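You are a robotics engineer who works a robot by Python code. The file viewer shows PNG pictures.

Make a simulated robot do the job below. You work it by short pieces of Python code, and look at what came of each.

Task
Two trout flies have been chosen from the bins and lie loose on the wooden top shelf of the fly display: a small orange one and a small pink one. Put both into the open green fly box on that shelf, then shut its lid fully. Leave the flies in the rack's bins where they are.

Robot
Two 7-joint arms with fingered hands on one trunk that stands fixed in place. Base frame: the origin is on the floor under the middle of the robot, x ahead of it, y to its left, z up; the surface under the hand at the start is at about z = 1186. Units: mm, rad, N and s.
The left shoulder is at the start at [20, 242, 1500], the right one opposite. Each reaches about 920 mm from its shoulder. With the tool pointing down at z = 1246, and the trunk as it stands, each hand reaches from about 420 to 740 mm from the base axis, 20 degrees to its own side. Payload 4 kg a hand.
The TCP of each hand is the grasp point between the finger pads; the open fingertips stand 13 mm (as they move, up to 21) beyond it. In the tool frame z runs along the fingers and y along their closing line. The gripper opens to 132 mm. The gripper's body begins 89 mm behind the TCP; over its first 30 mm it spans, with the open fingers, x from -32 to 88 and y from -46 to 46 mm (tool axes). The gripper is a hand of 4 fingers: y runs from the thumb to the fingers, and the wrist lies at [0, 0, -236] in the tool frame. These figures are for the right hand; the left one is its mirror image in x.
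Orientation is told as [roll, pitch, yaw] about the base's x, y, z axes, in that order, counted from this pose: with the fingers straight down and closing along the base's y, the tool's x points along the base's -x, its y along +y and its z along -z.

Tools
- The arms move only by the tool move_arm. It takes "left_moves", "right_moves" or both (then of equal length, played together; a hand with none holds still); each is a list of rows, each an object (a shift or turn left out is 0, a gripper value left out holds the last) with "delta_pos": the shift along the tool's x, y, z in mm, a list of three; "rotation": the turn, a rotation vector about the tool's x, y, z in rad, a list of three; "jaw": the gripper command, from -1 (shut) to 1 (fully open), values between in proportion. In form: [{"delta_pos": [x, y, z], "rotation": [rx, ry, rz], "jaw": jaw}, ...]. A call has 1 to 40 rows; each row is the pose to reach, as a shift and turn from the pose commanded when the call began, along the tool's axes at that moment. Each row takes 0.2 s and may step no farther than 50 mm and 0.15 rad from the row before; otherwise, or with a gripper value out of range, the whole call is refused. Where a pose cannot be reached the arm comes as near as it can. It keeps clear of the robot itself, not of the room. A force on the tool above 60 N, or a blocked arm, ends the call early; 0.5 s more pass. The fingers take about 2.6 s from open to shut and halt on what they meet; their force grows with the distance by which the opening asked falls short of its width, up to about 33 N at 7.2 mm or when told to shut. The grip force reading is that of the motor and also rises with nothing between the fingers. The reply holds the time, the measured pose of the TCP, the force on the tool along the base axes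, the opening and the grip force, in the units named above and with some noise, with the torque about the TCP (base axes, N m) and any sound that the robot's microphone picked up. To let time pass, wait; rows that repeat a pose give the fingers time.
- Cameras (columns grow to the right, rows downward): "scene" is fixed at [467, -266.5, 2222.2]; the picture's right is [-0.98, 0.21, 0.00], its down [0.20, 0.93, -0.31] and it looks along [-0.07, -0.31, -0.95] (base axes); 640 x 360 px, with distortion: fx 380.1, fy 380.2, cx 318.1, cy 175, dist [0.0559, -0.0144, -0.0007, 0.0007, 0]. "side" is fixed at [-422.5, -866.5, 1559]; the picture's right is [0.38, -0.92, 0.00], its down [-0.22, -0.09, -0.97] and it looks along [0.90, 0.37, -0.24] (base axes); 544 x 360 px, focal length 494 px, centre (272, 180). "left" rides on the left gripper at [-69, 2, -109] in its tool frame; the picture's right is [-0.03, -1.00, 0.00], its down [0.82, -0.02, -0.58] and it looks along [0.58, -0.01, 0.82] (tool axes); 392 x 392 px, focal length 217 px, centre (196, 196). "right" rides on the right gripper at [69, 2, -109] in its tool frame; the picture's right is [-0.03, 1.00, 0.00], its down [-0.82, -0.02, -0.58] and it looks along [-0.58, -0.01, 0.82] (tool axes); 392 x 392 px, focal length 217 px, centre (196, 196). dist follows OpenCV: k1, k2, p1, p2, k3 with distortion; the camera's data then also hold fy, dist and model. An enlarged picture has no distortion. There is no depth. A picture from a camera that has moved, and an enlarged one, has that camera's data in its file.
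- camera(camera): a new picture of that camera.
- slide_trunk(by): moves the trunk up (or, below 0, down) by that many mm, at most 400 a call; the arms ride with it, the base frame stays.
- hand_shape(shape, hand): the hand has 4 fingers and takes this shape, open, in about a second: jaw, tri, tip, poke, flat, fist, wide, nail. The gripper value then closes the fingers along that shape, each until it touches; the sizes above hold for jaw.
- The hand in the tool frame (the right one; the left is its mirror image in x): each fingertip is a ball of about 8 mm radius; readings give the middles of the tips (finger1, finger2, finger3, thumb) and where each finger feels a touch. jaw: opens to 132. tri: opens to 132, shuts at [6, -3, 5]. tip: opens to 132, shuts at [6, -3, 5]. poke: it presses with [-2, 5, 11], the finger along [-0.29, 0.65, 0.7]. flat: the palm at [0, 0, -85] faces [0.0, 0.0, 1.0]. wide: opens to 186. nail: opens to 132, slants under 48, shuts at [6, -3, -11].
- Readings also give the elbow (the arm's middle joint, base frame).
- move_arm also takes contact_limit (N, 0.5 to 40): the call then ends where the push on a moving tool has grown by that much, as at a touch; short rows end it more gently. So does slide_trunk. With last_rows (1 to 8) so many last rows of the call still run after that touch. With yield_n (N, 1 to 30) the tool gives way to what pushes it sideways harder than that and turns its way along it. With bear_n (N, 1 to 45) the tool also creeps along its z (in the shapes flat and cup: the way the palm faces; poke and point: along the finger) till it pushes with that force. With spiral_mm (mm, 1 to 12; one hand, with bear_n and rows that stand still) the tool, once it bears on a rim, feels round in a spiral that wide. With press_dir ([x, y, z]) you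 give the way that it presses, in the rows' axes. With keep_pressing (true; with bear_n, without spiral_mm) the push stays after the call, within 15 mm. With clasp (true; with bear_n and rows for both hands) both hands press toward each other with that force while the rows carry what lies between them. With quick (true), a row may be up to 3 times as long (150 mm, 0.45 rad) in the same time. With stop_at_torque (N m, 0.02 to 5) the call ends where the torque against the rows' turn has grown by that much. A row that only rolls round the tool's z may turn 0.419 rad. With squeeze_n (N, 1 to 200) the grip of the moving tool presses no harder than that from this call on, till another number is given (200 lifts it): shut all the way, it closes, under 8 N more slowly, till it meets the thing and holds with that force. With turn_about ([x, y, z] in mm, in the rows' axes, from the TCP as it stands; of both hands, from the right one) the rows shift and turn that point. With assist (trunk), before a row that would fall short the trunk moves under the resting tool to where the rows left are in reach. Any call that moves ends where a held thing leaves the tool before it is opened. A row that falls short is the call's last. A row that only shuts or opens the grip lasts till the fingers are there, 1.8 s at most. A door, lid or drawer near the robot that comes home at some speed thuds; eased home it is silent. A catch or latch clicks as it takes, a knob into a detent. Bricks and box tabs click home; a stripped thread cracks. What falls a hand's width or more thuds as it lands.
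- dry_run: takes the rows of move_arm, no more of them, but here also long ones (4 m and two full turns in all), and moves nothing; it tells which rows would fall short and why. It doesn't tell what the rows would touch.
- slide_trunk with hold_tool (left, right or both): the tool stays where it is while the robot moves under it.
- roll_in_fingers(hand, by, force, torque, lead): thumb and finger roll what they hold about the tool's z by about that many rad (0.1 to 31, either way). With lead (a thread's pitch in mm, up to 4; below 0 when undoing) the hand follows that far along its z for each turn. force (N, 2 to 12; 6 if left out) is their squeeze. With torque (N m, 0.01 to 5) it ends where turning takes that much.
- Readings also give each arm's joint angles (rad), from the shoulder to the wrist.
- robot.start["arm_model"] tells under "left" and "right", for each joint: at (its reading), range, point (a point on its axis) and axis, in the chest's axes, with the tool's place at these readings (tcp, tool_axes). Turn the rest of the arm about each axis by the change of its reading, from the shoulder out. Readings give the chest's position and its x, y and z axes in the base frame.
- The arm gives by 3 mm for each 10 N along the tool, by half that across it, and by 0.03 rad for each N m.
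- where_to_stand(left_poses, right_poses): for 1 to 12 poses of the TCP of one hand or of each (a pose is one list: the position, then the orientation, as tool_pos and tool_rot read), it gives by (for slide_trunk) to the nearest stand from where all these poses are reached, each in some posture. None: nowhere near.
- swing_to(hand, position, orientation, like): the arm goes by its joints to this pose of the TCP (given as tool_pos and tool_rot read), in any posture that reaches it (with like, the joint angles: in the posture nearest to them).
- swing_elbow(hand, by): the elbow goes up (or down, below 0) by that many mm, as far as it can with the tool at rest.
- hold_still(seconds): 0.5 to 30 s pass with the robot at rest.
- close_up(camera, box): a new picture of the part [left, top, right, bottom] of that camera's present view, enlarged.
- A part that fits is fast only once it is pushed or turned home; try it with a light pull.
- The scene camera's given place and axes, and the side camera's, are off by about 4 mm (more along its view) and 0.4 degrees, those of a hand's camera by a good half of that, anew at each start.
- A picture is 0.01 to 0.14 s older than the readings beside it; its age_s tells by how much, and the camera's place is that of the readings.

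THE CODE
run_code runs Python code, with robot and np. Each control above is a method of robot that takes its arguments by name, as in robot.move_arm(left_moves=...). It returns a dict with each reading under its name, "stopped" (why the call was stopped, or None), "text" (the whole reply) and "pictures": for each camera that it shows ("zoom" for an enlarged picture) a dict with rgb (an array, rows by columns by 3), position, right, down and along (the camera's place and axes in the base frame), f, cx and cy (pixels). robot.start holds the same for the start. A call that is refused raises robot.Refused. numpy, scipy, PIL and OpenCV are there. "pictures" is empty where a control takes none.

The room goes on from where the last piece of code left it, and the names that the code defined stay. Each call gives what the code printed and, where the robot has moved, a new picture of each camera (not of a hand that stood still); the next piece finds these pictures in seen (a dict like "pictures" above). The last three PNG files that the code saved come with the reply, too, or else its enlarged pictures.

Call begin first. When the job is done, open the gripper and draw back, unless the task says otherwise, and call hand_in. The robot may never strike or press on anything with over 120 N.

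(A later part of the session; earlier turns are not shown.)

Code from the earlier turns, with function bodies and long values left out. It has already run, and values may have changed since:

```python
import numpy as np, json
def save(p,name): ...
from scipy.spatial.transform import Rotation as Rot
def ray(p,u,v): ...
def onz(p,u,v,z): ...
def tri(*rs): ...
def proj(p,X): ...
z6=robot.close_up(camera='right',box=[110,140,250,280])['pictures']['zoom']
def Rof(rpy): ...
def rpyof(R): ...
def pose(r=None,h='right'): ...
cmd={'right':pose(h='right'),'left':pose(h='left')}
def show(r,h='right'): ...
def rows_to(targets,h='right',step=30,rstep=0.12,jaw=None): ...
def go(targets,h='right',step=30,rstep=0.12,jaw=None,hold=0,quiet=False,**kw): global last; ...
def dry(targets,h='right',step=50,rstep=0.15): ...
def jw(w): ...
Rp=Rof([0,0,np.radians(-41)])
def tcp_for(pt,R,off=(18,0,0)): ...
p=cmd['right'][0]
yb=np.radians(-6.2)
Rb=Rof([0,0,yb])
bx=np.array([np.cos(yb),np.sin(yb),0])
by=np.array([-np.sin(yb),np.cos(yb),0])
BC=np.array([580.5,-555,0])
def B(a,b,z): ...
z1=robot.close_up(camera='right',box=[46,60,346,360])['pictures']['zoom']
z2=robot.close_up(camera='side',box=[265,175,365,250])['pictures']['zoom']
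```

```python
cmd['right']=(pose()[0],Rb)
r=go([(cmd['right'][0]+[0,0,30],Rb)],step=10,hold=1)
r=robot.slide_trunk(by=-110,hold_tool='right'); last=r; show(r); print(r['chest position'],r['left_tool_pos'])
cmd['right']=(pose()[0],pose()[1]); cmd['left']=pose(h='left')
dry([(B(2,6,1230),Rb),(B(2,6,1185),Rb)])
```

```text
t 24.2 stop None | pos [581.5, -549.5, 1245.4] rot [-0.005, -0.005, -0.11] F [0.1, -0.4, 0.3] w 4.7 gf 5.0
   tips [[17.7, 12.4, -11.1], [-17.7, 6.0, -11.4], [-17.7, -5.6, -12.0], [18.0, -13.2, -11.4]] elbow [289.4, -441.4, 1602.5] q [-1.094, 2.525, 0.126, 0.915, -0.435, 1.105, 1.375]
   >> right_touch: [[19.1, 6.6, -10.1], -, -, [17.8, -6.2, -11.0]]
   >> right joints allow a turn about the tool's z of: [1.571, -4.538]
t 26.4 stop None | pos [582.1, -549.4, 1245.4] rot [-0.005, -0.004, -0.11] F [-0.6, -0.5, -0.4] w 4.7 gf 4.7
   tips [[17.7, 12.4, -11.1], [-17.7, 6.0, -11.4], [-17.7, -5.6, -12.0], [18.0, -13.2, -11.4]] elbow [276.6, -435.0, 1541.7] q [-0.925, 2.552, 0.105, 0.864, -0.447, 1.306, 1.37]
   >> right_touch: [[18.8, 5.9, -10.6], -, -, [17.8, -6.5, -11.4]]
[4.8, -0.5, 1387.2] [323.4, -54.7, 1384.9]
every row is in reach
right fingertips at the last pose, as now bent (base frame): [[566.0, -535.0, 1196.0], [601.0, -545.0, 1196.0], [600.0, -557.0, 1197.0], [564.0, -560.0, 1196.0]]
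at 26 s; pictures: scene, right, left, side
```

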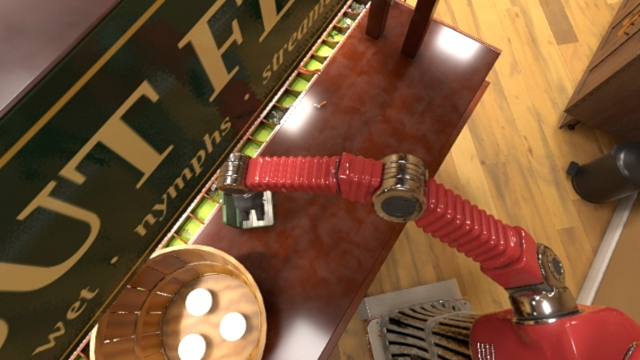

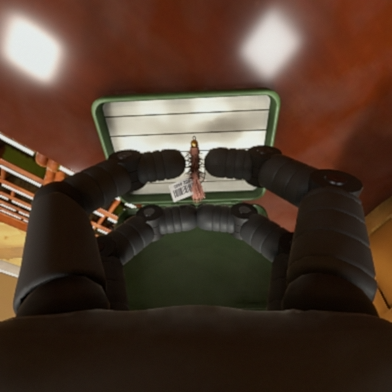

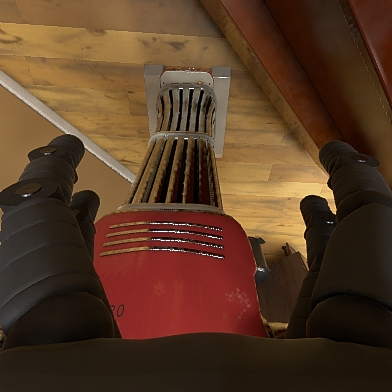

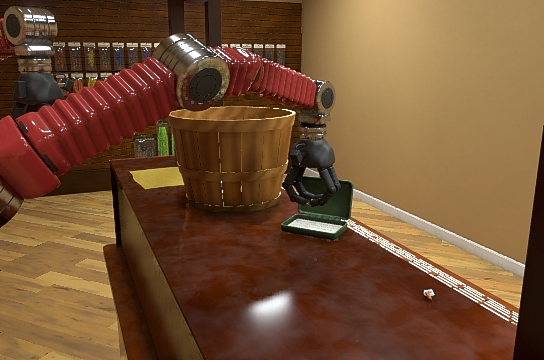

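```python
def inbox(P): d=np.asarray(P)-BC; return np.array([d@bx,d@by])
print([inbox(onz(z1,*uv,1201)) for uv in [(60,59),(295,49),(32,82),(60,165),(327,72),(312,135),(150,224)]])
r=go([(B(1,6,1207),Rb)],step=10,hold=1)
if not r['stopped']:
    r=go([(B(1,6,1186),Rb)],step=1.5,contact_limit=1.5)
z1=robot.close_up(camera='right',box=[46,60,346,360])['pictures']['zoom']; save(z1,'z1.png')
z2=robot.close_up(camera='side',box=[265,175,365,250])['pictures']['zoom']; save(z2,'z2.png')
```

```text
[array([-42.6, -49.9]), array([-43.8,  46. ]), array([-33.7, -64.8]), array([  8.9, -65.8]), array([-34.5,  61. ]), array([-5. , 60.8]), array([ 52.4, -24.4])]
t 27.8 stop None | pos [582.1, -548.0, 1207.0] rot [0.004, -0.002, -0.109] F [0.4, 0.2, 0.5] w 4.2 gf 5.1
   tips [[17.6, 10.5, -12.4], [-17.7, 6.0, -11.4], [-17.7, -5.6, -12.0], [17.6, -12.4, -10.2]] elbow [276.4, -449.4, 1520.4] q [-0.983, 2.494, 0.211, 0.894, -0.548, 1.255, 1.415]
   >> right_touch: [[18.2, 6.0, -10.0], -, -, [18.2, -7.9, -9.0]]
   >> right joints allow a turn about the tool's z of: [1.571, -4.538]
t 31.1 stop stopped in row 14 (right hand): the force on the tool changed by as much as was asked; the commanded pose now lies on the row's line, as far along as the tool got | pos [581.4, -549.0, 1189.5] rot [0.004, -0.002, -0.109] F [0.2, 0.1, 0.3] w 4.4 gf 5.0
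   tips [[18.3, 13.0, -9.6], [-17.7, 6.0, -11.4], [-17.7, -5.6, -12.0], [17.7, -11.7, -11.0]] elbow [277.6, -457.8, 1507.4] q [-1.018, 2.457, 0.288, 0.906, -0.625, 1.241, 1.447]
   >> right_touch: [[18.9, 6.3, -9.0], -, -, [17.8, -5.8, -9.8]]
   >> right joints allow a turn about the tool's z of: [1.571, -4.538]
   >> stopped in row 14 (right hand): the force on the tool changed by as much as was asked; the commanded pose now lies on the row's line, as far along as the tool got
at 31 s; pictures: scene, right, side, z1.png, z2.png
```

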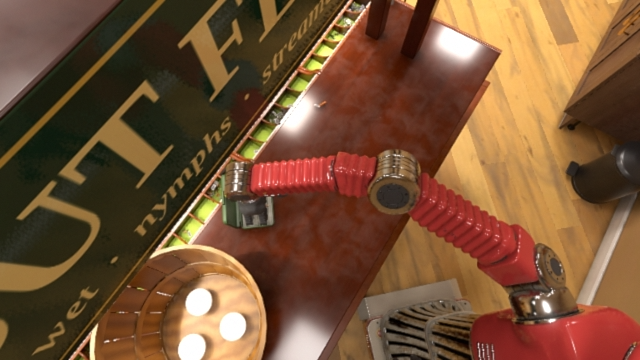

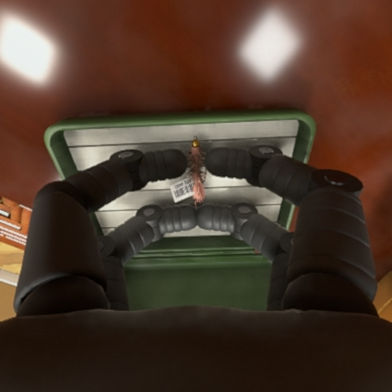

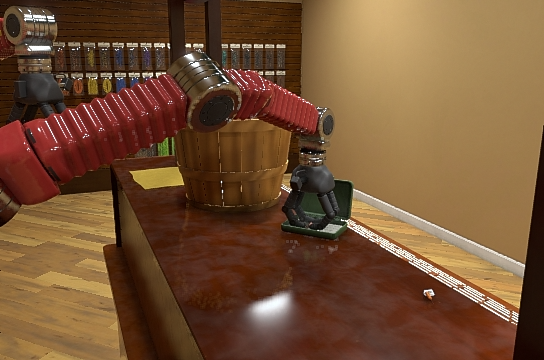

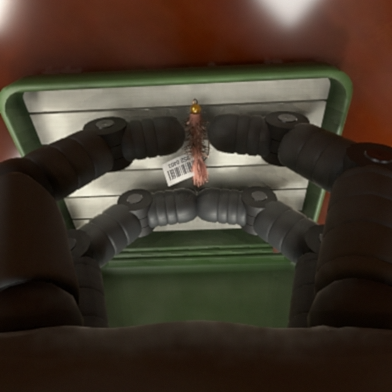

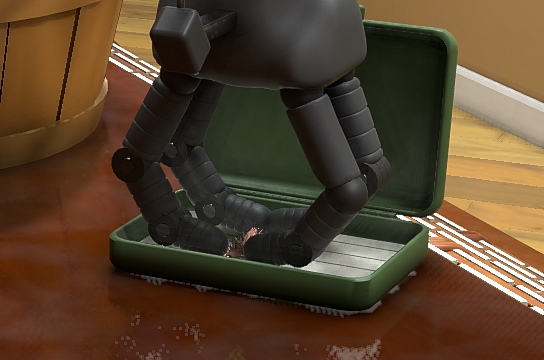

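```python
p=cmd['right'][0]
r=go([(p+[0,0,1],Rb)],jaw=jw(17),hold=4)
z1=robot.close_up(camera='right',box=[96,90,296,290])['pictures']['zoom']; save(z1,'z1.png')
r=go([(p+[0,0,20],Rb)],step=4,hold=0)
r=go([(B(-10,6,1260),Rb)],step=12,hold=1)
z2=robot.close_up(camera='right',box=[76,60,316,300])['pictures']['zoom']; save(z2,'z2.png')
z3=robot.close_up(camera='side',box=[265,175,365,250])['pictures']['zoom']; save(z3,'z3.png')
```

```text
t 32.4 stop None | pos [581.4, -548.9, 1189.5] rot [-0.006, 0.0, -0.11] F [-0.1, -0.2, 0.2] w 17.4 gf 0.0
   tips [[18.4, 19.1, -10.9], [-17.8, 16.5, -11.3], [-17.8, -16.4, -11.4], [17.8, -17.3, -11.2]] elbow [277.6, -455.8, 1507.5] q [-1.016, 2.463, 0.283, 0.909, -0.63, 1.239, 1.454]
   >> right joints allow a turn about the tool's z of: [1.571, -4.538]
t 33.7 stop None | pos [582.1, -549.7, 1208.1] rot [-0.006, 0.0, -0.11] F [0.5, 0.0, -0.5] w 17.9 gf 0.0
   tips [[18.3, 15.9, -10.5], [-17.8, 16.5, -11.3], [-17.8, -16.4, -11.4], [17.8, -17.3, -11.2]] elbow [276.7, -453.9, 1519.4] q [-0.988, 2.468, 0.279, 0.897, -0.627, 1.276, 1.449]
   >> right joints allow a turn about the tool's z of: [1.571, -4.538]
t 35.3 stop None | pos [572.4, -547.4, 1259.2] rot [-0.006, 0.0, -0.11] F [0.6, 0.2, 0.1] w 17.9 gf 0.0
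   tips [[18.3, 15.9, -10.5], [-17.8, 16.5, -11.3], [-17.8, -16.4, -11.4], [17.8, -17.3, -11.2]] elbow [255.7, -463.1, 1538.8] q [-0.892, 2.443, 0.326, 0.916, -0.703, 1.374, 1.482]
   >> right joints allow a turn about the tool's z of: [1.571, -4.538]
at 35 s; pictures: scene, right, side, z1.png, z2.png, z3.png
```

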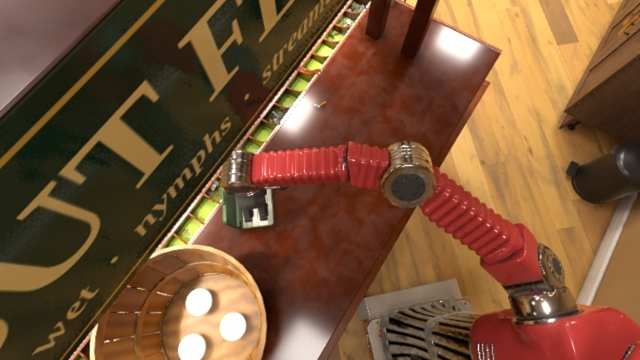

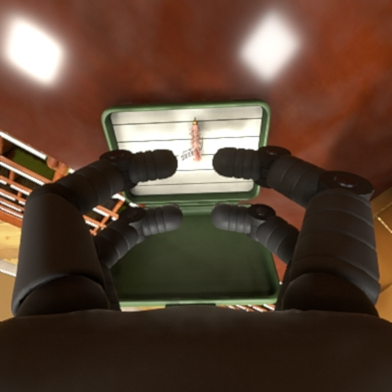

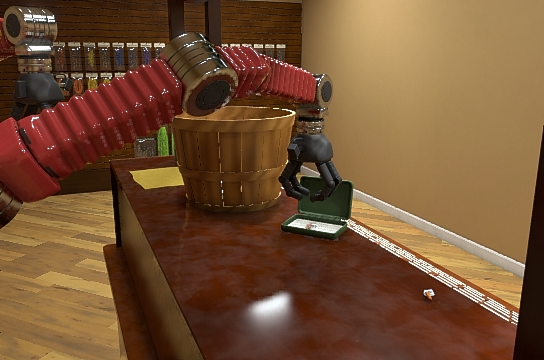

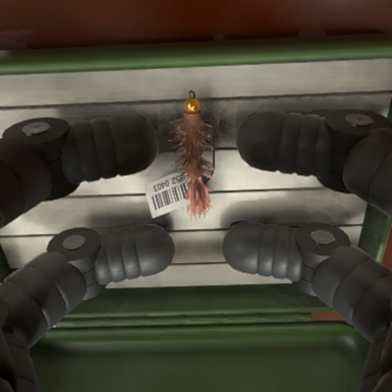

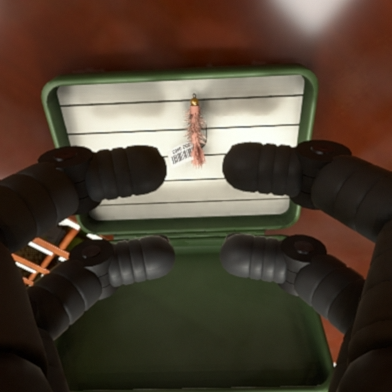

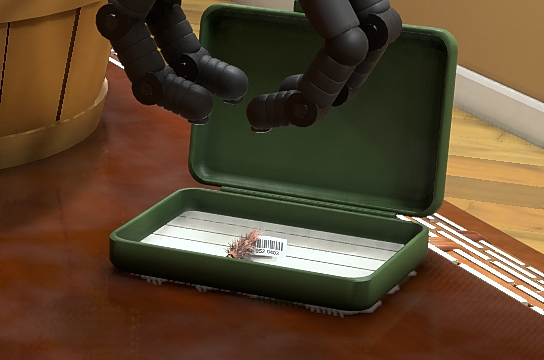

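```python
Ro=Rof([0,0,np.radians(20)])
To=tcp_for([336,-822,1260],Ro)
path=[(B(-50,0,1275),Rb),([To[0]-10,To[1],1275],Ro)]
d=dry(path+[([To[0],To[1],1180],Ro)])
if 'every row is in reach' in d['text']:
    r=go(path,step=25,hold=1,jaw=jw(20))
    r=go([([To[0],To[1],1240],Ro)],step=15,hold=2)
    z1=robot.close_up(camera='right',box=[130,80,262,212])['pictures']['zoom']; save(z1,'z1.png')
    z2=robot.close_up(camera='side',box=[380,245,480,311])['pictures']['zoom']; save(z2,'z2.png')
```

```text
every row is in reach
right fingertips at the last pose, as now bent (base frame): [[332.0, -808.0, 1191.0], [366.0, -795.0, 1191.0], [377.0, -825.0, 1191.0], [343.0, -839.0, 1191.0]]
t 39.3 stop None | pos [343.5, -815.3, 1276.7] rot [0.0, 0.001, 0.355] F [0.5, -0.3, 0.2] w 19.9 gf 0.0
   tips [[17.6, 17.9, -10.9], [-18.1, 18.4, -11.2], [-18.0, -17.8, -10.8], [17.8, -18.9, -11.5]] elbow [133.8, -563.2, 1492.4] q [-0.625, 2.007, 0.122, 0.588, -0.925, 1.58, 0.405]
   >> right joints allow a turn about the tool's z of: [2.618, -3.316]
t 40.5 stop None | pos [354.6, -816.4, 1238.4] rot [0.0, 0.001, 0.355] F [0.5, 0.3, 0.9] w 19.9 gf 0.0
   tips [[17.6, 17.9, -10.9], [-18.1, 18.4, -11.2], [-18.0, -17.8, -10.8], [17.8, -18.9, -11.5]] elbow [143.2, -565.1, 1476.8] q [-0.74, 1.997, 0.157, 0.583, -0.878, 1.513, 0.405]
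   >> right joints allow a turn about the tool's z of: [2.618, -3.316]
at 40 s; pictures: scene, right, side, z1.png, z2.png
```

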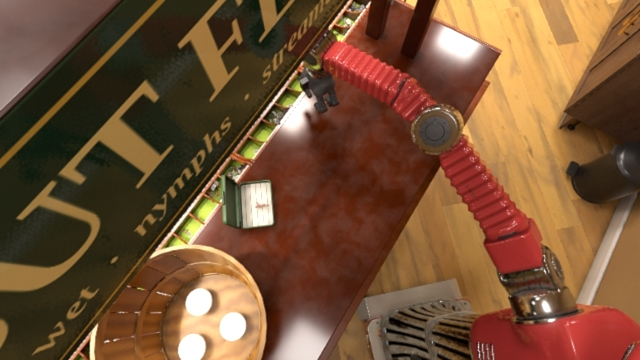

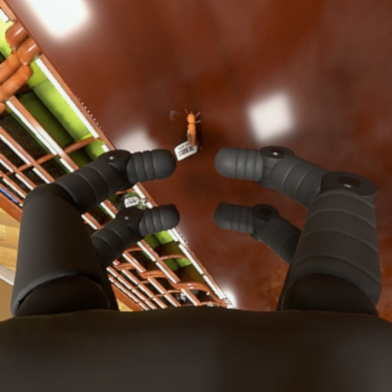

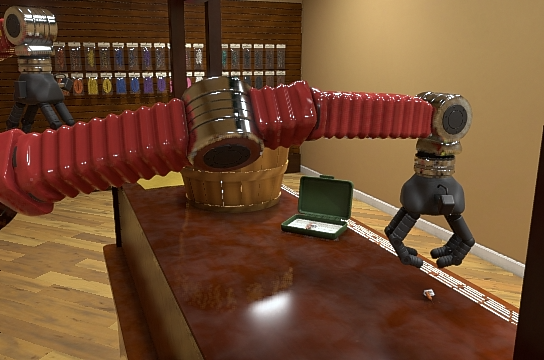

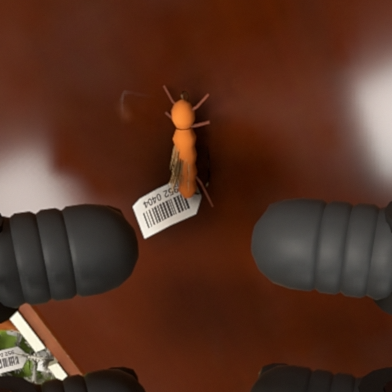

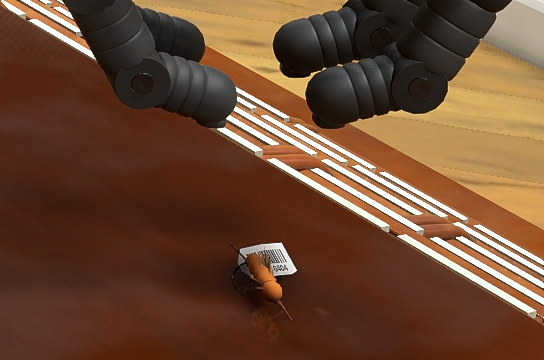

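```python
print('head',tri(ray(z1,182,113),ray(z2,273,291)))
print('rear',tri(ray(z1,188,190),ray(z2,253,260)))
for z in (1188,1191,1194): print(z,onz(z1,182,113,z),onz(z1,184,148,z),onz(z1,188,190,z))
```

```text
head (array([ 331.5, -826.6, 1189.5]), [0.4, 0.4])
rear (array([ 349.4, -819.2, 1189.5]), [0.3, 0.3])
1188 [ 331.9 -826.9 1188. ] [ 339.8 -823.7 1188. ] [ 350.  -819.3 1188. ]
1191 [ 331.1 -827.1 1191. ] [ 338.9 -824.  1191. ] [ 348.8 -819.7 1191. ]
1194 [ 330.3 -827.3 1194. ] [ 337.9 -824.3 1194. ] [ 347.7 -820.  1194. ]
at 40 s; pictures: none, as the robot has not moved
```

```python
Ro=Rof([0,0,np.radians(22)])
To=tcp_for([338.8,-823,1200],Ro)
err=pose()[0]-cmd['right'][0]; print('err',err)
r=go([([To[0],To[1],1220],Ro),(To,Ro)],step=10,hold=2,jaw=jw(21))
p,R=pose(); tp=np.array(last['right_fingertips']); mid=p+R@((tp[0]+tp[3])/2); print('mid',mid)
z1=robot.close_up(camera='right',box=[130,100,262,232])['pictures']['zoom']; save(z1,'z1.png')
print(proj(z1,[mid[0],mid[1],1189.5]))
z2=robot.close_up(camera='side',box=[380,255,480,321])['pictures']['zoom']; save(z2,'z2.png')
```

```text
err [ 1.7 -0.6 -1.6]
t 41.9 stop None | pos [356.0, -816.7, 1199.8] rot [-0.001, 0.003, 0.388] F [-1.0, 0.2, 0.5] w 21.3 gf 0.0
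   tips [[17.9, 19.5, -10.8], [-18.1, 18.4, -11.2], [-18.0, -17.8, -10.8], [17.6, -18.7, -11.3]] elbow [146.2, -568.0, 1465.2] q [-0.801, 1.967, 0.168, 0.627, -0.862, 1.433, 0.384]
   >> right joints allow a turn about the tool's z of: [2.618, -3.316]
mid [ 339.4 -823.  1210.9]
[201.7 155.3]
at 42 s; pictures: scene, right, side, z1.png, z2.png
```

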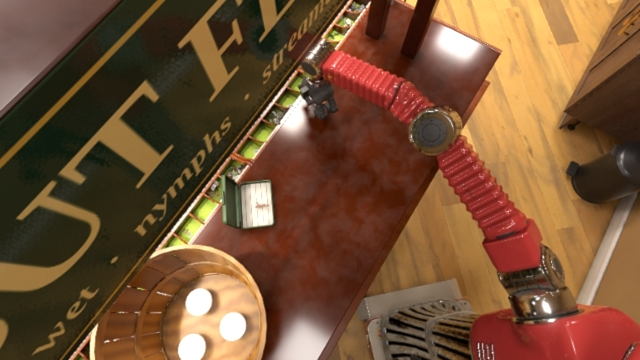

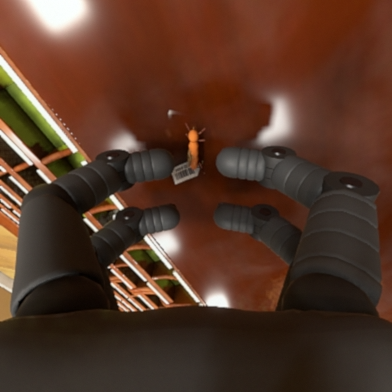

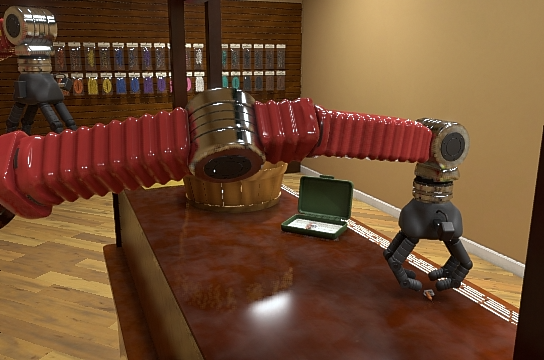

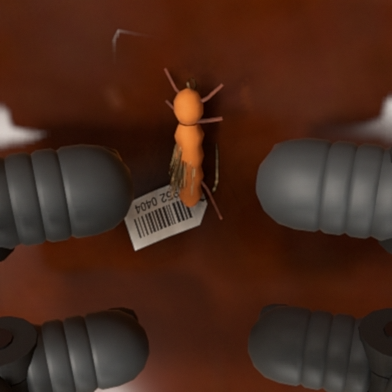

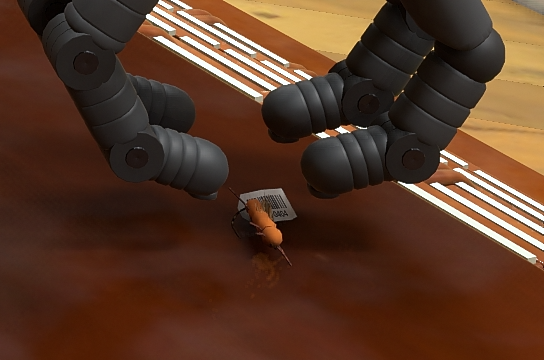

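```python
To=tcp_for([338.0,-823.4,1200],Ro)
r=go([([To[0],To[1],1189],Ro)],step=4,contact_limit=3)
if not r['stopped']:
    r=go([([To[0],To[1],1176],Ro)],step=1.5,contact_limit=2.5)
z1=robot.close_up(camera='right',box=[130,100,262,232])['pictures']['zoom']; save(z1,'z1.png')
z2=robot.close_up(camera='side',box=[380,255,480,321])['pictures']['zoom']; save(z2,'z2.png')
```

```text
t 42.9 stop None | pos [355.6, -815.3, 1188.3] rot [-0.001, 0.003, 0.388] F [-0.5, -0.8, -1.4] w 21.3 gf 0.1
   tips [[17.9, 19.5, -10.8], [-18.1, 18.4, -11.2], [-18.0, -17.8, -10.8], [17.6, -18.7, -11.3]] elbow [143.5, -568.2, 1457.4] q [-0.815, 1.96, 0.169, 0.641, -0.857, 1.41, 0.387]
   >> right joints allow a turn about the tool's z of: [2.793, -3.316]
t 44.7 stop stopped in row 7 (right hand): the force on the tool changed by as much as was asked; the commanded pose now lies on the row's line, as far along as the tool got | pos [355.3, -816.3, 1182.5] rot [-0.001, 0.003, 0.388] F [-0.2, -1.0, 3.5] w 21.4 gf 0.1
   tips [[17.9, 19.5, -10.8], [-18.1, 18.4, -11.2], [-18.0, -17.8, -10.8], [17.6, -18.7, -11.3]] elbow [145.9, -568.0, 1457.7] q [-0.84, 1.958, 0.176, 0.635, -0.846, 1.4, 0.382]
   >> right_touch: [[18.4, 19.3, -3.2], [-19.5, 17.3, -2.5], [-19.5, -16.3, -2.0], [17.7, -19.5, -2.9]]
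   >> right joints allow a turn about the tool's z of: [2.793, -3.316]
   >> stopped in row 7 (right hand): the force on the tool changed by as much as was asked; the commanded pose now lies on the row's line, as far along as the tool got
at 45 s; pictures: scene, right, side, z1.png, z2.png
```

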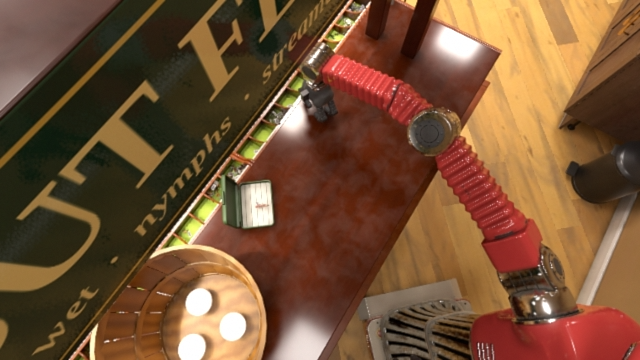

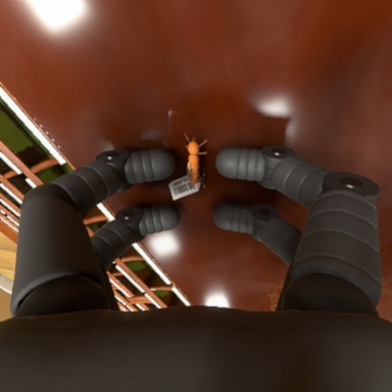

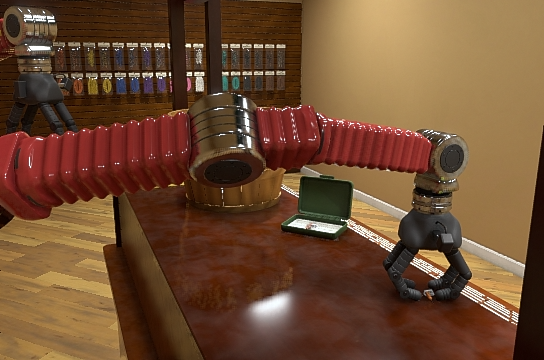

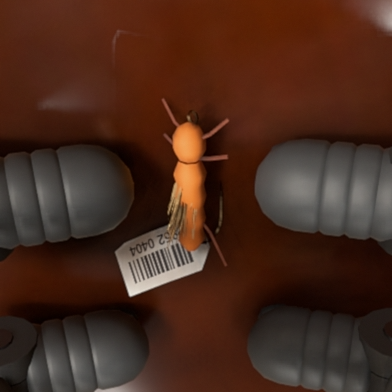

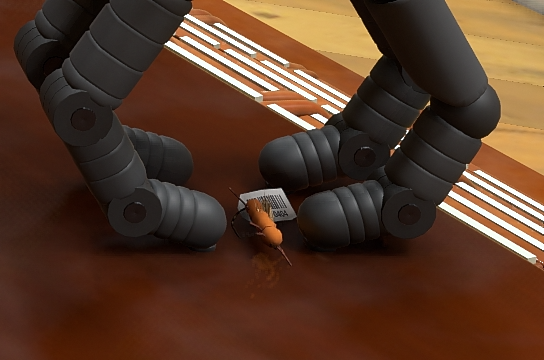

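```python
r=go([(cmd['right'][0],None)],jaw=-1,hold=3,squeeze_n=5,bear_n=3)
z1=robot.close_up(camera='right',box=[130,100,262,232])['pictures']['zoom']; save(z1,'z1.png')
p=cmd['right'][0]
r=go([(p+[0,0,32],Ro)],step=8,hold=1)
z2=robot.close_up(camera='right',box=[130,100,262,232])['pictures']['zoom']; save(z2,'z2.png')
z3=robot.close_up(camera='side',box=[380,255,480,321])['pictures']['zoom']; save(z3,'z3.png')
```

```text
t 46.0 stop None | pos [354.9, -815.9, 1182.3] rot [-0.001, 0.003, 0.388] F [0.9, 0.0, 1.4] w 4.1 gf 4.9
   tips [[18.1, 9.1, -11.3], [-17.6, 7.0, -12.2], [-17.0, -7.8, -12.4], [17.6, -11.5, -11.4]] elbow [145.9, -569.3, 1455.4] q [-0.834, 1.957, 0.173, 0.641, -0.85, 1.4, 0.386]
   >> right_touch: [[17.6, 5.2, -8.9], -, -, [17.9, -6.5, -9.9]]
   >> right joints allow a turn about the tool's z of: [2.793, -3.316]
t 47.3 stop None | pos [355.3, -816.9, 1215.6] rot [0.0, 0.002, 0.379] F [-0.2, 0.0, 0.6] w 2.2 gf 5.2
   tips [[18.1, 9.1, -11.3], [-17.7, 6.2, -12.2], [-18.0, -5.8, -12.1], [17.4, -10.5, -11.1]] elbow [148.6, -565.4, 1467.9] q [-0.773, 1.979, 0.154, 0.613, -0.862, 1.461, 0.386]
   >> right_touch: [[17.8, 4.3, -9.8], -, -, [17.9, -6.0, -10.3]]
   >> right joints allow a turn about the tool's z of: [2.793, -3.316]
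at 47 s; pictures: scene, right, side, z1.png, z2.png, z3.png
```

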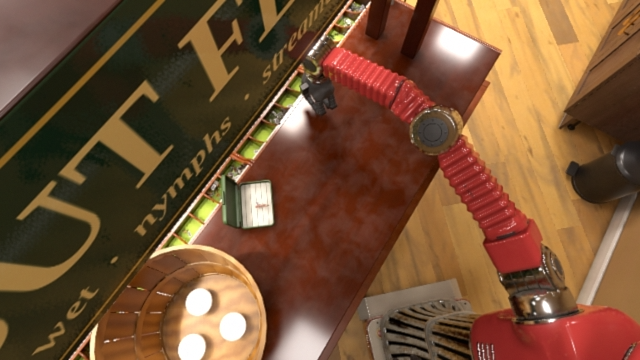

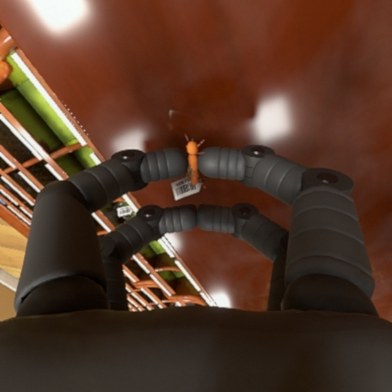

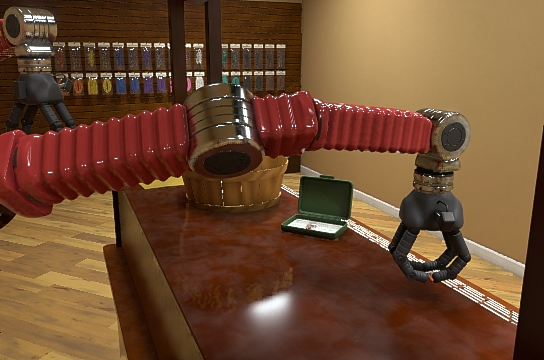

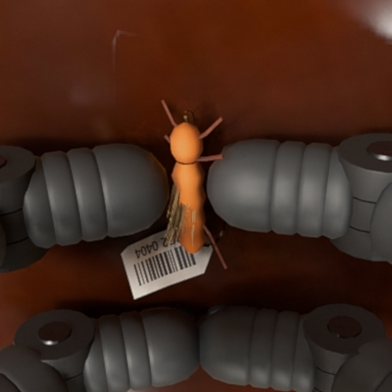

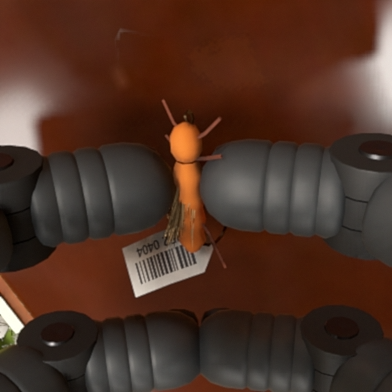

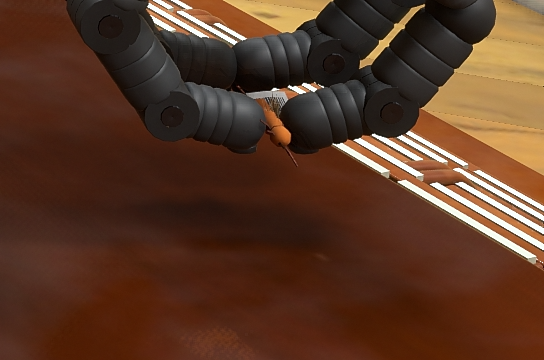

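```python
p=cmd['right'][0]
path=[([p[0],p[1],1255],Ro),([440,-680,1255],Rof([0,0,np.radians(5)])),(B(-30,-24,1255),Rb),(B(5,-24,1235),Rb)]
d=dry(path+[(B(5,-24,1198),Rb)])
if 'every row is in reach' in d['text']:
    r=go(path,step=16,rstep=0.06,hold=1)
    r=go([(B(5,-24,1210),Rb)],step=6,hold=1)
    z1=robot.close_up(camera='right',box=[46,60,346,360])['pictures']['zoom']; save(z1,'z1.png')
    z2=robot.close_up(camera='side',box=[265,175,365,250])['pictures']['zoom']; save(z2,'z2.png')
```

```text
every row is in reach
right fingertips at the last pose, as now bent (base frame): [[567.0, -570.0, 1208.0], [602.0, -577.0, 1209.0], [601.0, -589.0, 1209.0], [565.0, -590.0, 1208.0]]
t 53.4 stop None | pos [584.0, -580.5, 1234.4] rot [0.0, 0.0, -0.104] F [-0.6, -0.6, 0.0] w 2.2 gf 5.2
   tips [[18.1, 9.1, -11.3], [-17.7, 6.2, -12.2], [-18.0, -5.8, -12.1], [17.4, -10.5, -11.1]] elbow [282.8, -454.6, 1501.7] q [-1.044, 2.471, 0.302, 0.688, -0.595, 1.405, 1.332]
   >> right_touch: [[17.8, 4.5, -10.3], -, -, [18.3, -5.9, -10.3]]
   >> right joints allow a turn about the tool's z of: [1.745, -4.363]
t 54.8 stop None | pos [582.9, -580.9, 1209.4] rot [0.0, 0.0, -0.104] F [-0.9, 0.0, -0.3] w 2.2 gf 4.6
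   tips [[18.1, 9.1, -11.3], [-17.7, 6.2, -12.2], [-18.0, -5.8, -12.1], [17.4, -10.5, -11.1]] elbow [281.8, -457.0, 1495.3] q [-1.07, 2.463, 0.298, 0.719, -0.593, 1.353, 1.34]
   >> right_touch: [[17.8, 3.8, -9.8], -, -, [18.1, -5.5, -9.6]]
   >> right joints allow a turn about the tool's z of: [1.745, -4.363]
at 55 s; pictures: scene, right, side, z1.png, z2.png
```

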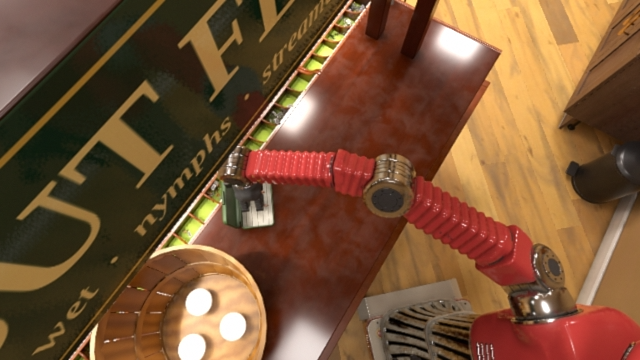

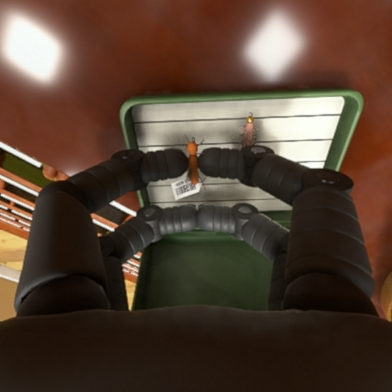

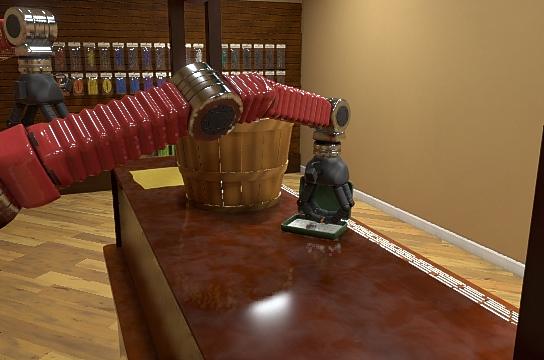

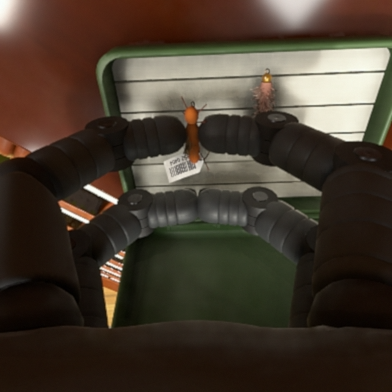

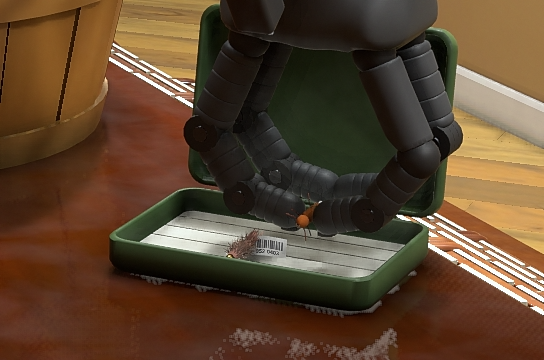

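```python
r=go([(B(5,-22,1200),Rb)],step=1.5,contact_limit=2)
p=cmd['right'][0]
z1=robot.close_up(camera='side',box=[265,175,365,250])['pictures']['zoom']; save(z1,'z1.png')
r=go([(p,Rb)],jaw=jw(8),hold=2)
r=go([(p,Rb)],jaw=jw(16),hold=3)
r=go([(p+[0,0,16],Rb)],step=4)
r=go([(B(-10,-10,1270),Rb)],step=12,hold=1)
z2=robot.close_up(camera='right',box=[96,70,296,270])['pictures']['zoom']; save(z2,'z2.png')
z3=robot.close_up(camera='side',box=[265,175,365,250])['pictures']['zoom']; save(z3,'z3.png')
```

```text
t 56.5 stop None | pos [584.2, -577.5, 1199.0] rot [0.0, 0.0, -0.104] F [-0.6, 0.6, 0.1] w 2.2 gf 5.7
   tips [[18.1, 9.1, -11.3], [-17.7, 6.2, -12.2], [-18.0, -5.8, -12.1], [17.4, -10.5, -11.1]] elbow [283.9, -457.5, 1491.4] q [-1.08, 2.461, 0.298, 0.733, -0.592, 1.33, 1.346]
   >> right_touch: [[17.7, 3.3, -10.1], -, -, [18.0, -6.5, -10.1]]
   >> right joints allow a turn about the tool's z of: [1.745, -4.363]
t 58.1 stop None | pos [584.1, -577.6, 1198.9] rot [0.0, 0.0, -0.104] F [-1.2, 0.0, -0.2] w 7.9 gf 0.1
   tips [[18.5, 11.3, -10.1], [-18.4, 10.3, -11.0], [-18.1, -12.0, -10.4], [18.3, -12.0, -10.6]] elbow [283.9, -457.5, 1491.4] q [-1.08, 2.461, 0.298, 0.733, -0.592, 1.33, 1.346]
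   >> right joints allow a turn about the tool's z of: [1.745, -4.363]
t 59.4 stop None | pos [584.1, -577.6, 1198.9] rot [0.0, 0.0, -0.104] F [0.7, 1.1, -0.2] w 14.7 gf 0.0
   tips [[18.5, 16.2, -11.4], [-19.2, 15.5, -10.5], [-18.0, -15.9, -11.4], [16.8, -16.1, -10.8]] elbow [283.9, -457.5, 1491.4] q [-1.08, 2.461, 0.298, 0.733, -0.592, 1.33, 1.346]
   >> right joints allow a turn about the tool's z of: [1.745, -4.363]
t 60.6 stop None | pos [583.4, -579.9, 1215.9] rot [0.0, 0.0, -0.104] F [0.1, -0.3, 0.4] w 14.7 gf 0.0
   tips [[18.5, 16.2, -11.4], [-19.2, 15.5, -10.5], [-18.0, -15.9, -11.4], [16.8, -16.1, -10.8]] elbow [285.1, -458.0, 1497.7] q [-1.056, 2.468, 0.293, 0.726, -0.592, 1.36, 1.344]
   >> right joints allow a turn about the tool's z of: [1.745, -4.363]
t 62.1 stop None | pos [568.9, -565.2, 1269.1] rot [0.0, 0.0, -0.104] F [-0.3, 1.1, -0.9] w 14.7 gf 0.1
   tips [[18.5, 16.2, -11.4], [-19.2, 15.5, -10.5], [-18.0, -15.9, -11.4], [16.8, -16.1, -10.8]] elbow [258.6, -456.5, 1537.6] q [-0.895, 2.468, 0.25, 0.838, -0.616, 1.401, 1.393]
   >> right joints allow a turn about the tool's z of: [1.571, -4.538]
at 62 s; pictures: scene, right, side, z1.png, z2.png, z3.png
```

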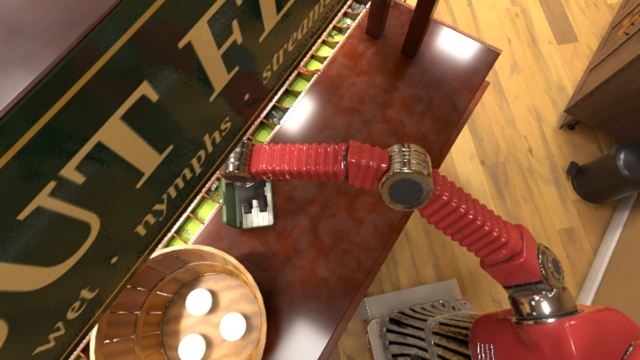

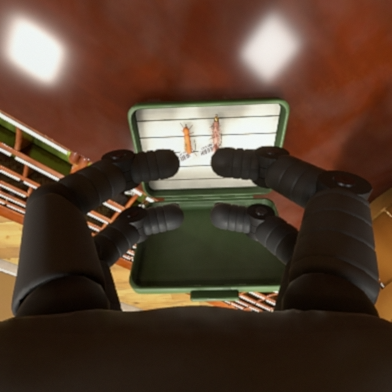

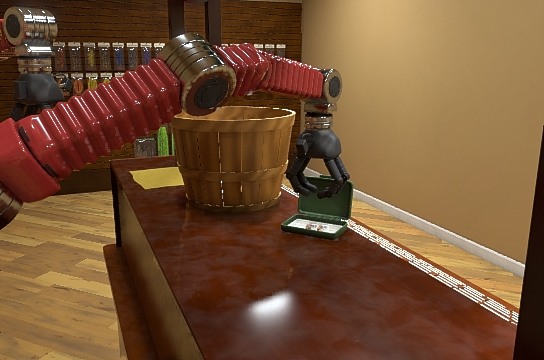

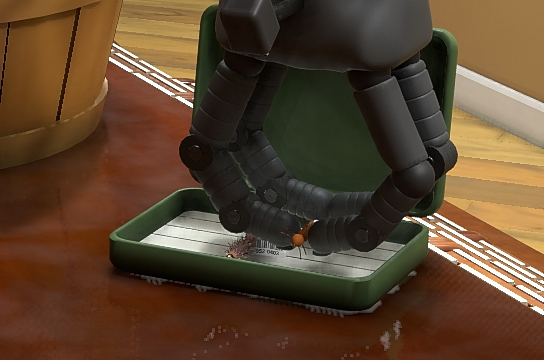

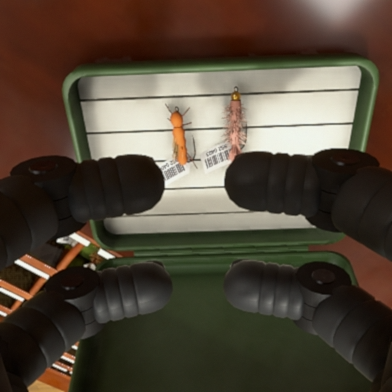

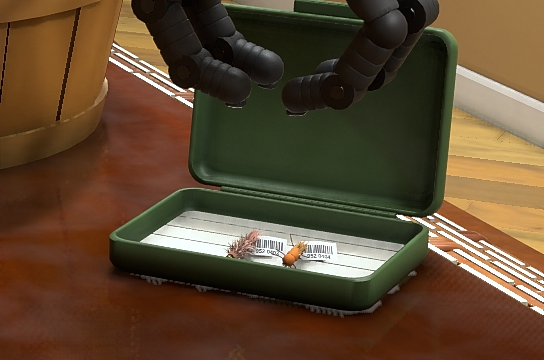

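```python
sc=seen['scene']; sd=robot.start['pictures']['side']
# basket rim: fit circle for several heights, compare with side view
pts=[(266,325),(255,283),(225,254),(190,245),(150,256),(262,358),(91,340)]
for z in (1380,1400,1420):
    P=np.array([onz(sc,*uv,z) for uv in pts])[:,:2]
    A=np.c_[2*P,np.ones(len(P))]; s=np.linalg.lstsq(A,(P**2).sum(1),rcond=None)[0]; rad=np.sqrt(s[2]+s[0]**2+s[1]**2)
    th=np.linspace(0,6.28,200); Q=np.array([proj(sd,[s[0]+rad*np.cos(t),s[1]+rad*np.sin(t),z]) for t in th])
    print(z,s[:2],rad,Q.min(0),Q.max(0))
rc=seen['right']
for a,b in [((131,288),(452,32)),((191,299),(355,0))]:
    x,e=tri(ray(rc,*a),ray(z3,*b)); print(x,inbox(x),e)
x,e=tri(ray(z2,92,252),ray(z3,427,222)); print('rim back -y',x,inbox(x),e)
Rl=Rof([0,0,yb+np.pi/2])
dry([(B(-10,-10,1325),Rb),(B(-10,-5,1325),Rl),(B(32,-2,1325),Rl),(B(32,-2,1275),Rl),(B(-40,-2,1280),Rl),(B(-105,-2,1222),Rl)])
```

```text
1380 [ 753.4 -266.4] 174.35190605344394 [165.  118.5] [297.1 136.5]
1400 [ 746.6 -266.4] 170.21151407875502 [164.7 112.2] [294.8 128. ]
1420 [ 739.8 -266.4] 166.0711221040641 [164.4 105.8] [292.4 119.5]
[ 640.4 -623.6 1286.9] [ 66.9 -61.7] [1.4, 1.4]
[ 636.1 -578.1 1299.9] [ 57.8 -17. ] [0.5, 0.5]
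rim back -y [ 617.3 -623.1 1203. ] [ 43.9 -63.7] [2.0, 2.0]
right hand would fall short: row 14, 15 (row 14: joint 1, 2 at its end (1 is at the shoulder); short by 15.0 mm and 0.0 rad; another posture of the arm reaches the last pose; with assist the robot looks for a place from which the rows are in reach)
right fingertips at the last pose, as now bent (base frame): [[459.0, -563.0, 1232.0], [463.0, -527.0, 1232.0], [495.0, -531.0, 1232.0], [491.0, -567.0, 1232.0]]
at 62 s; pictures: scene, side
```

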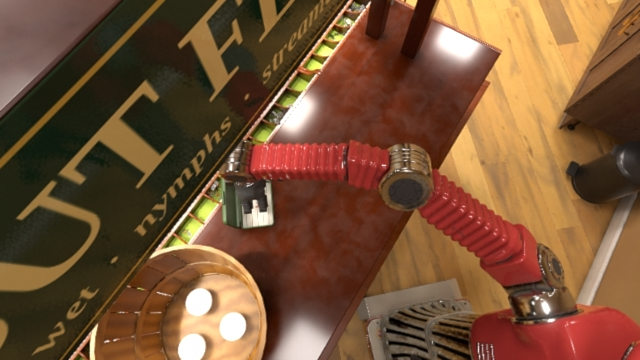

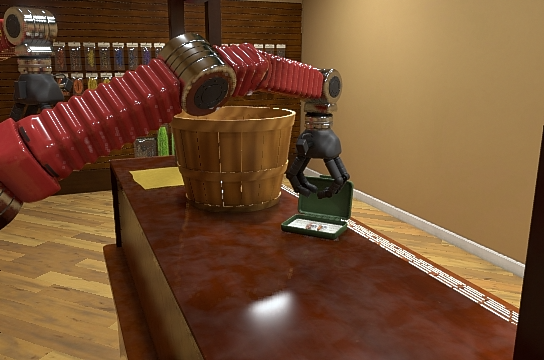

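```python
r=go([(B(-25,-10,1330),Rb)],step=20)
last=robot.hand_shape(shape='jaw',hand='right'); show(last)
r=go([(B(-25,-2,1330),Rl)],step=20,rstep=0.12,hold=1,jaw=1)
def Rtilt(deg): return Rot.from_rotvec(by*np.radians(-deg)).as_matrix()@Rl
print(Rtilt(8)[:,2])
def tipT(a,z,R,b=-2): return B(a,b,z)-R@np.array([0,-74,5.])
for dg in (0,6):
    R=Rtilt(dg)
    dry([(tipT(98,1320,R),R),(tipT(98,1268,R),R),(tipT(60,1275,Rl),Rl),(tipT(0,1262,Rl),Rl),(tipT(-30,1220,Rl),Rl)])
```

```text
t 63.3 stop None | pos [555.0, -564.3, 1328.6] rot [0.0, -0.001, -0.104] F [0.5, 0.5, -0.2] w 14.7 gf 0.1
   tips [[18.5, 16.2, -11.4], [-19.2, 15.5, -10.5], [-18.0, -15.9, -11.4], [16.8, -16.1, -10.8]] elbow [240.7, -461.6, 1558.1] q [-0.805, 2.44, 0.337, 0.827, -0.721, 1.531, 1.422]
   >> right joints allow a turn about the tool's z of: [1.571, -4.538]
t 64.2 stop None | pos [555.3, -564.1, 1328.5] rot [0.0, 0.0, -0.104] F [-0.1, -1.0, -0.8] w 123.5 gf 0.0
   tips [[17.6, 71.6, 6.1], [-17.4, 72.5, 6.0], [-18.3, -72.7, 5.6], [18.2, -74.0, 5.7]] elbow [241.7, -461.5, 1557.2] q [-0.808, 2.442, 0.337, 0.826, -0.719, 1.532, 1.421]
t 67.7 stop None | pos [554.6, -556.9, 1329.8] rot [0.004, 0.001, 1.463] F [-0.8, 0.1, -0.2] w 130.7 gf 0.0
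   tips [[18.0, 73.5, 5.1], [-17.9, 73.2, 4.9], [-18.1, -74.4, 5.1], [17.8, -74.2, 5.3]] elbow [238.7, -477.5, 1543.7] q [-0.845, 2.377, 0.548, 0.85, -0.899, 1.585, -0.068]
   >> right joints allow a turn about the tool's z of: [3.142, -2.967]
[ 0.1 -0.  -1. ]
right hand would fall short: row 1 (row 1: joint 1, 2 at its end (1 is at the shoulder); short by 5.0 mm and 0.0 rad; another posture of the arm reaches the last pose; with assist the robot looks for a place from which the rows are in reach)
right fingertips at the last pose, as now bent (base frame): [[402.0, -557.0, 1219.0], [406.0, -521.0, 1219.0], [553.0, -537.0, 1219.0], [549.0, -573.0, 1219.0]]
every row is in reach
right fingertips at the last pose, as now bent (base frame): [[402.0, -557.0, 1219.0], [406.0, -521.0, 1219.0], [553.0, -537.0, 1219.0], [549.0, -573.0, 1219.0]]
at 68 s; pictures: scene, right, side
```

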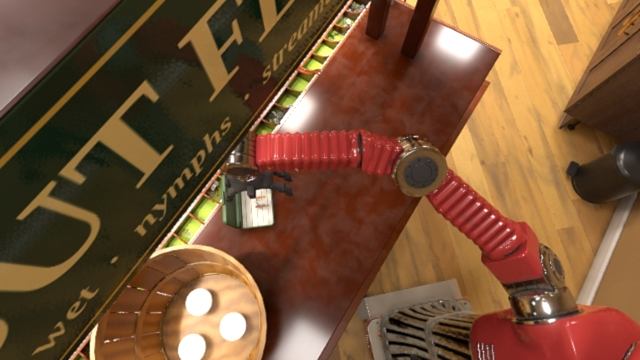

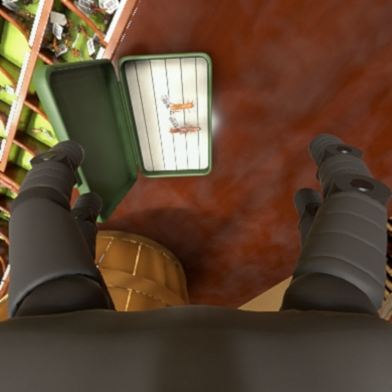

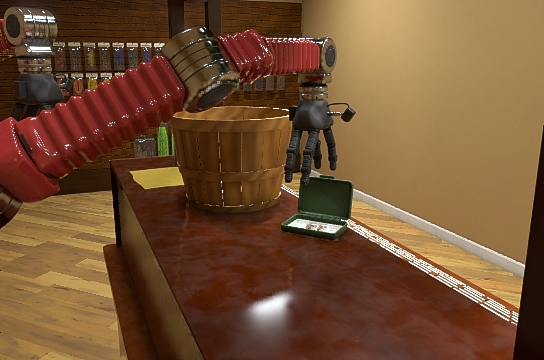

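```python
R6=Rtilt(6)
r=go([(tipT(60,1325,R6),R6),(tipT(98,1318,R6),R6)],step=15,hold=2)
p,R=pose(); print([ (inbox(p+R@np.array(t)),(p+R@np.array(t))[2]) for t in last['right_fingertips']])
z1=robot.close_up(camera='right',box=[10,30,260,280])['pictures']['zoom']; save(z1,'z1.png')
z2=robot.close_up(camera='side',box=[250,130,410,250])['pictures']['zoom']; save(z2,'z2.png')
```

```text
t 69.2 stop None | pos [605.4, -561.0, 1314.1] rot [-0.107, -0.002, 1.463] F [0.3, 0.3, -0.6] w 130.7 gf 0.1
   tips [[18.0, 73.5, 5.1], [-17.9, 73.2, 4.9], [-18.1, -74.4, 5.1], [17.8, -74.2, 5.3]] elbow [269.4, -457.6, 1523.5] q [-0.974, 2.436, 0.592, 0.674, -0.855, 1.492, -0.134]
   >> right joints allow a turn about the tool's z of: [3.142, -2.967]
[(array([-47.1, -21.3]), np.float64(1301.1436911593355)), (array([-46.9,  14.6]), np.float64(1301.4463856244965)), (array([99.9, 14.8]), np.float64(1317.0109794927614)), (array([ 99.8, -21.1]), np.float64(1316.7189646005427))]
at 69 s; pictures: scene, right, side, z1.png, z2.png
```

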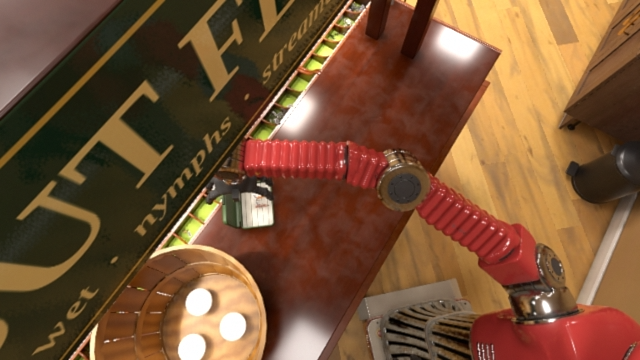

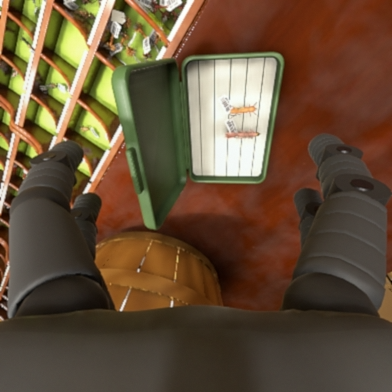

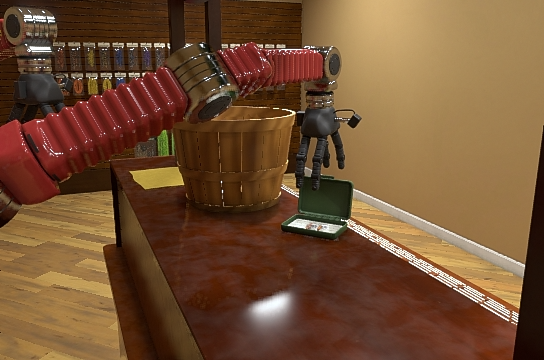

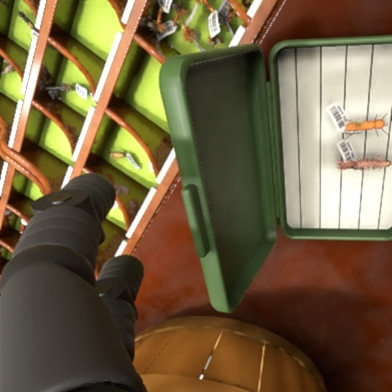

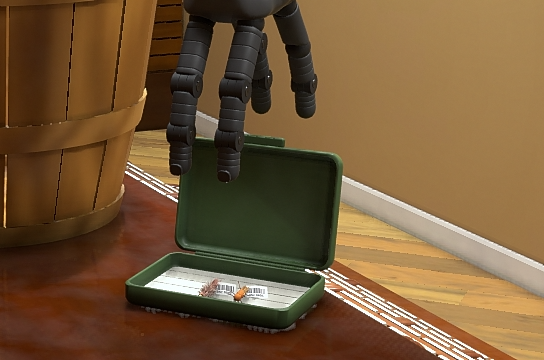

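```python
print('lid top outer',inbox(onz(z1,176,170,1286)),inbox(onz(z1,163,80,1286)),'hinge',inbox(onz(z1,272,150,1202)))
def arc(th,r=72,d=19):
    t=np.radians(th); return 46-r*np.cos(t)+d*np.sin(t), 1202+r*np.sin(t)+d*np.cos(t)
def arcpose(th,**k):
    R=Rtilt(6*np.clip((th-30)/70,0,1)); a,z=arc(th,**k); return tipT(a,z,R),R
r=go([(tipT(96,1270,R6),R6)],step=6,contact_limit=3)
if not r['stopped']:
    r=go([arcpose(t) for t in (104,97,90,83,75)],step=4,contact_limit=4)
z1=robot.close_up(camera='right',box=[10,30,310,330])['pictures']['zoom']; save(z1,'z1.png')
z2=robot.close_up(camera='side',box=[250,130,410,250])['pictures']['zoom']; save(z2,'z2.png')
```

```text
lid top outer [ 78.7 -22.4] [ 75.7 -57.2] hinge [50.5 -5. ]
t 71.5 stop None | pos [601.9, -560.8, 1266.5] rot [-0.107, 0.0, 1.463] F [0.1, 0.6, 0.0] w 130.7 gf 0.0
   tips [[18.0, 73.5, 5.1], [-17.9, 73.2, 4.9], [-18.1, -74.4, 5.1], [17.8, -74.2, 5.3]] elbow [260.8, -474.7, 1514.9] q [-0.983, 2.386, 0.564, 0.815, -0.869, 1.372, -0.082]
   >> right joints allow a turn about the tool's z of: [3.142, -2.967]
t 75.1 stop None | pos [552.6, -555.4, 1276.2] rot [-0.073, -0.002, 1.462] F [-0.6, 0.0, 0.1] w 130.7 gf 0.1
   tips [[18.0, 73.5, 5.1], [-17.9, 73.2, 4.9], [-18.1, -74.4, 5.1], [17.8, -74.2, 5.3]] elbow [214.3, -501.9, 1534.8] q [-0.796, 2.272, 0.508, 1.084, -0.96, 1.382, 0.03]
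   >> right joints allow a turn about the tool's z of: [3.142, -2.967]
at 75 s; pictures: scene, right, side, z1.png, z2.png
```

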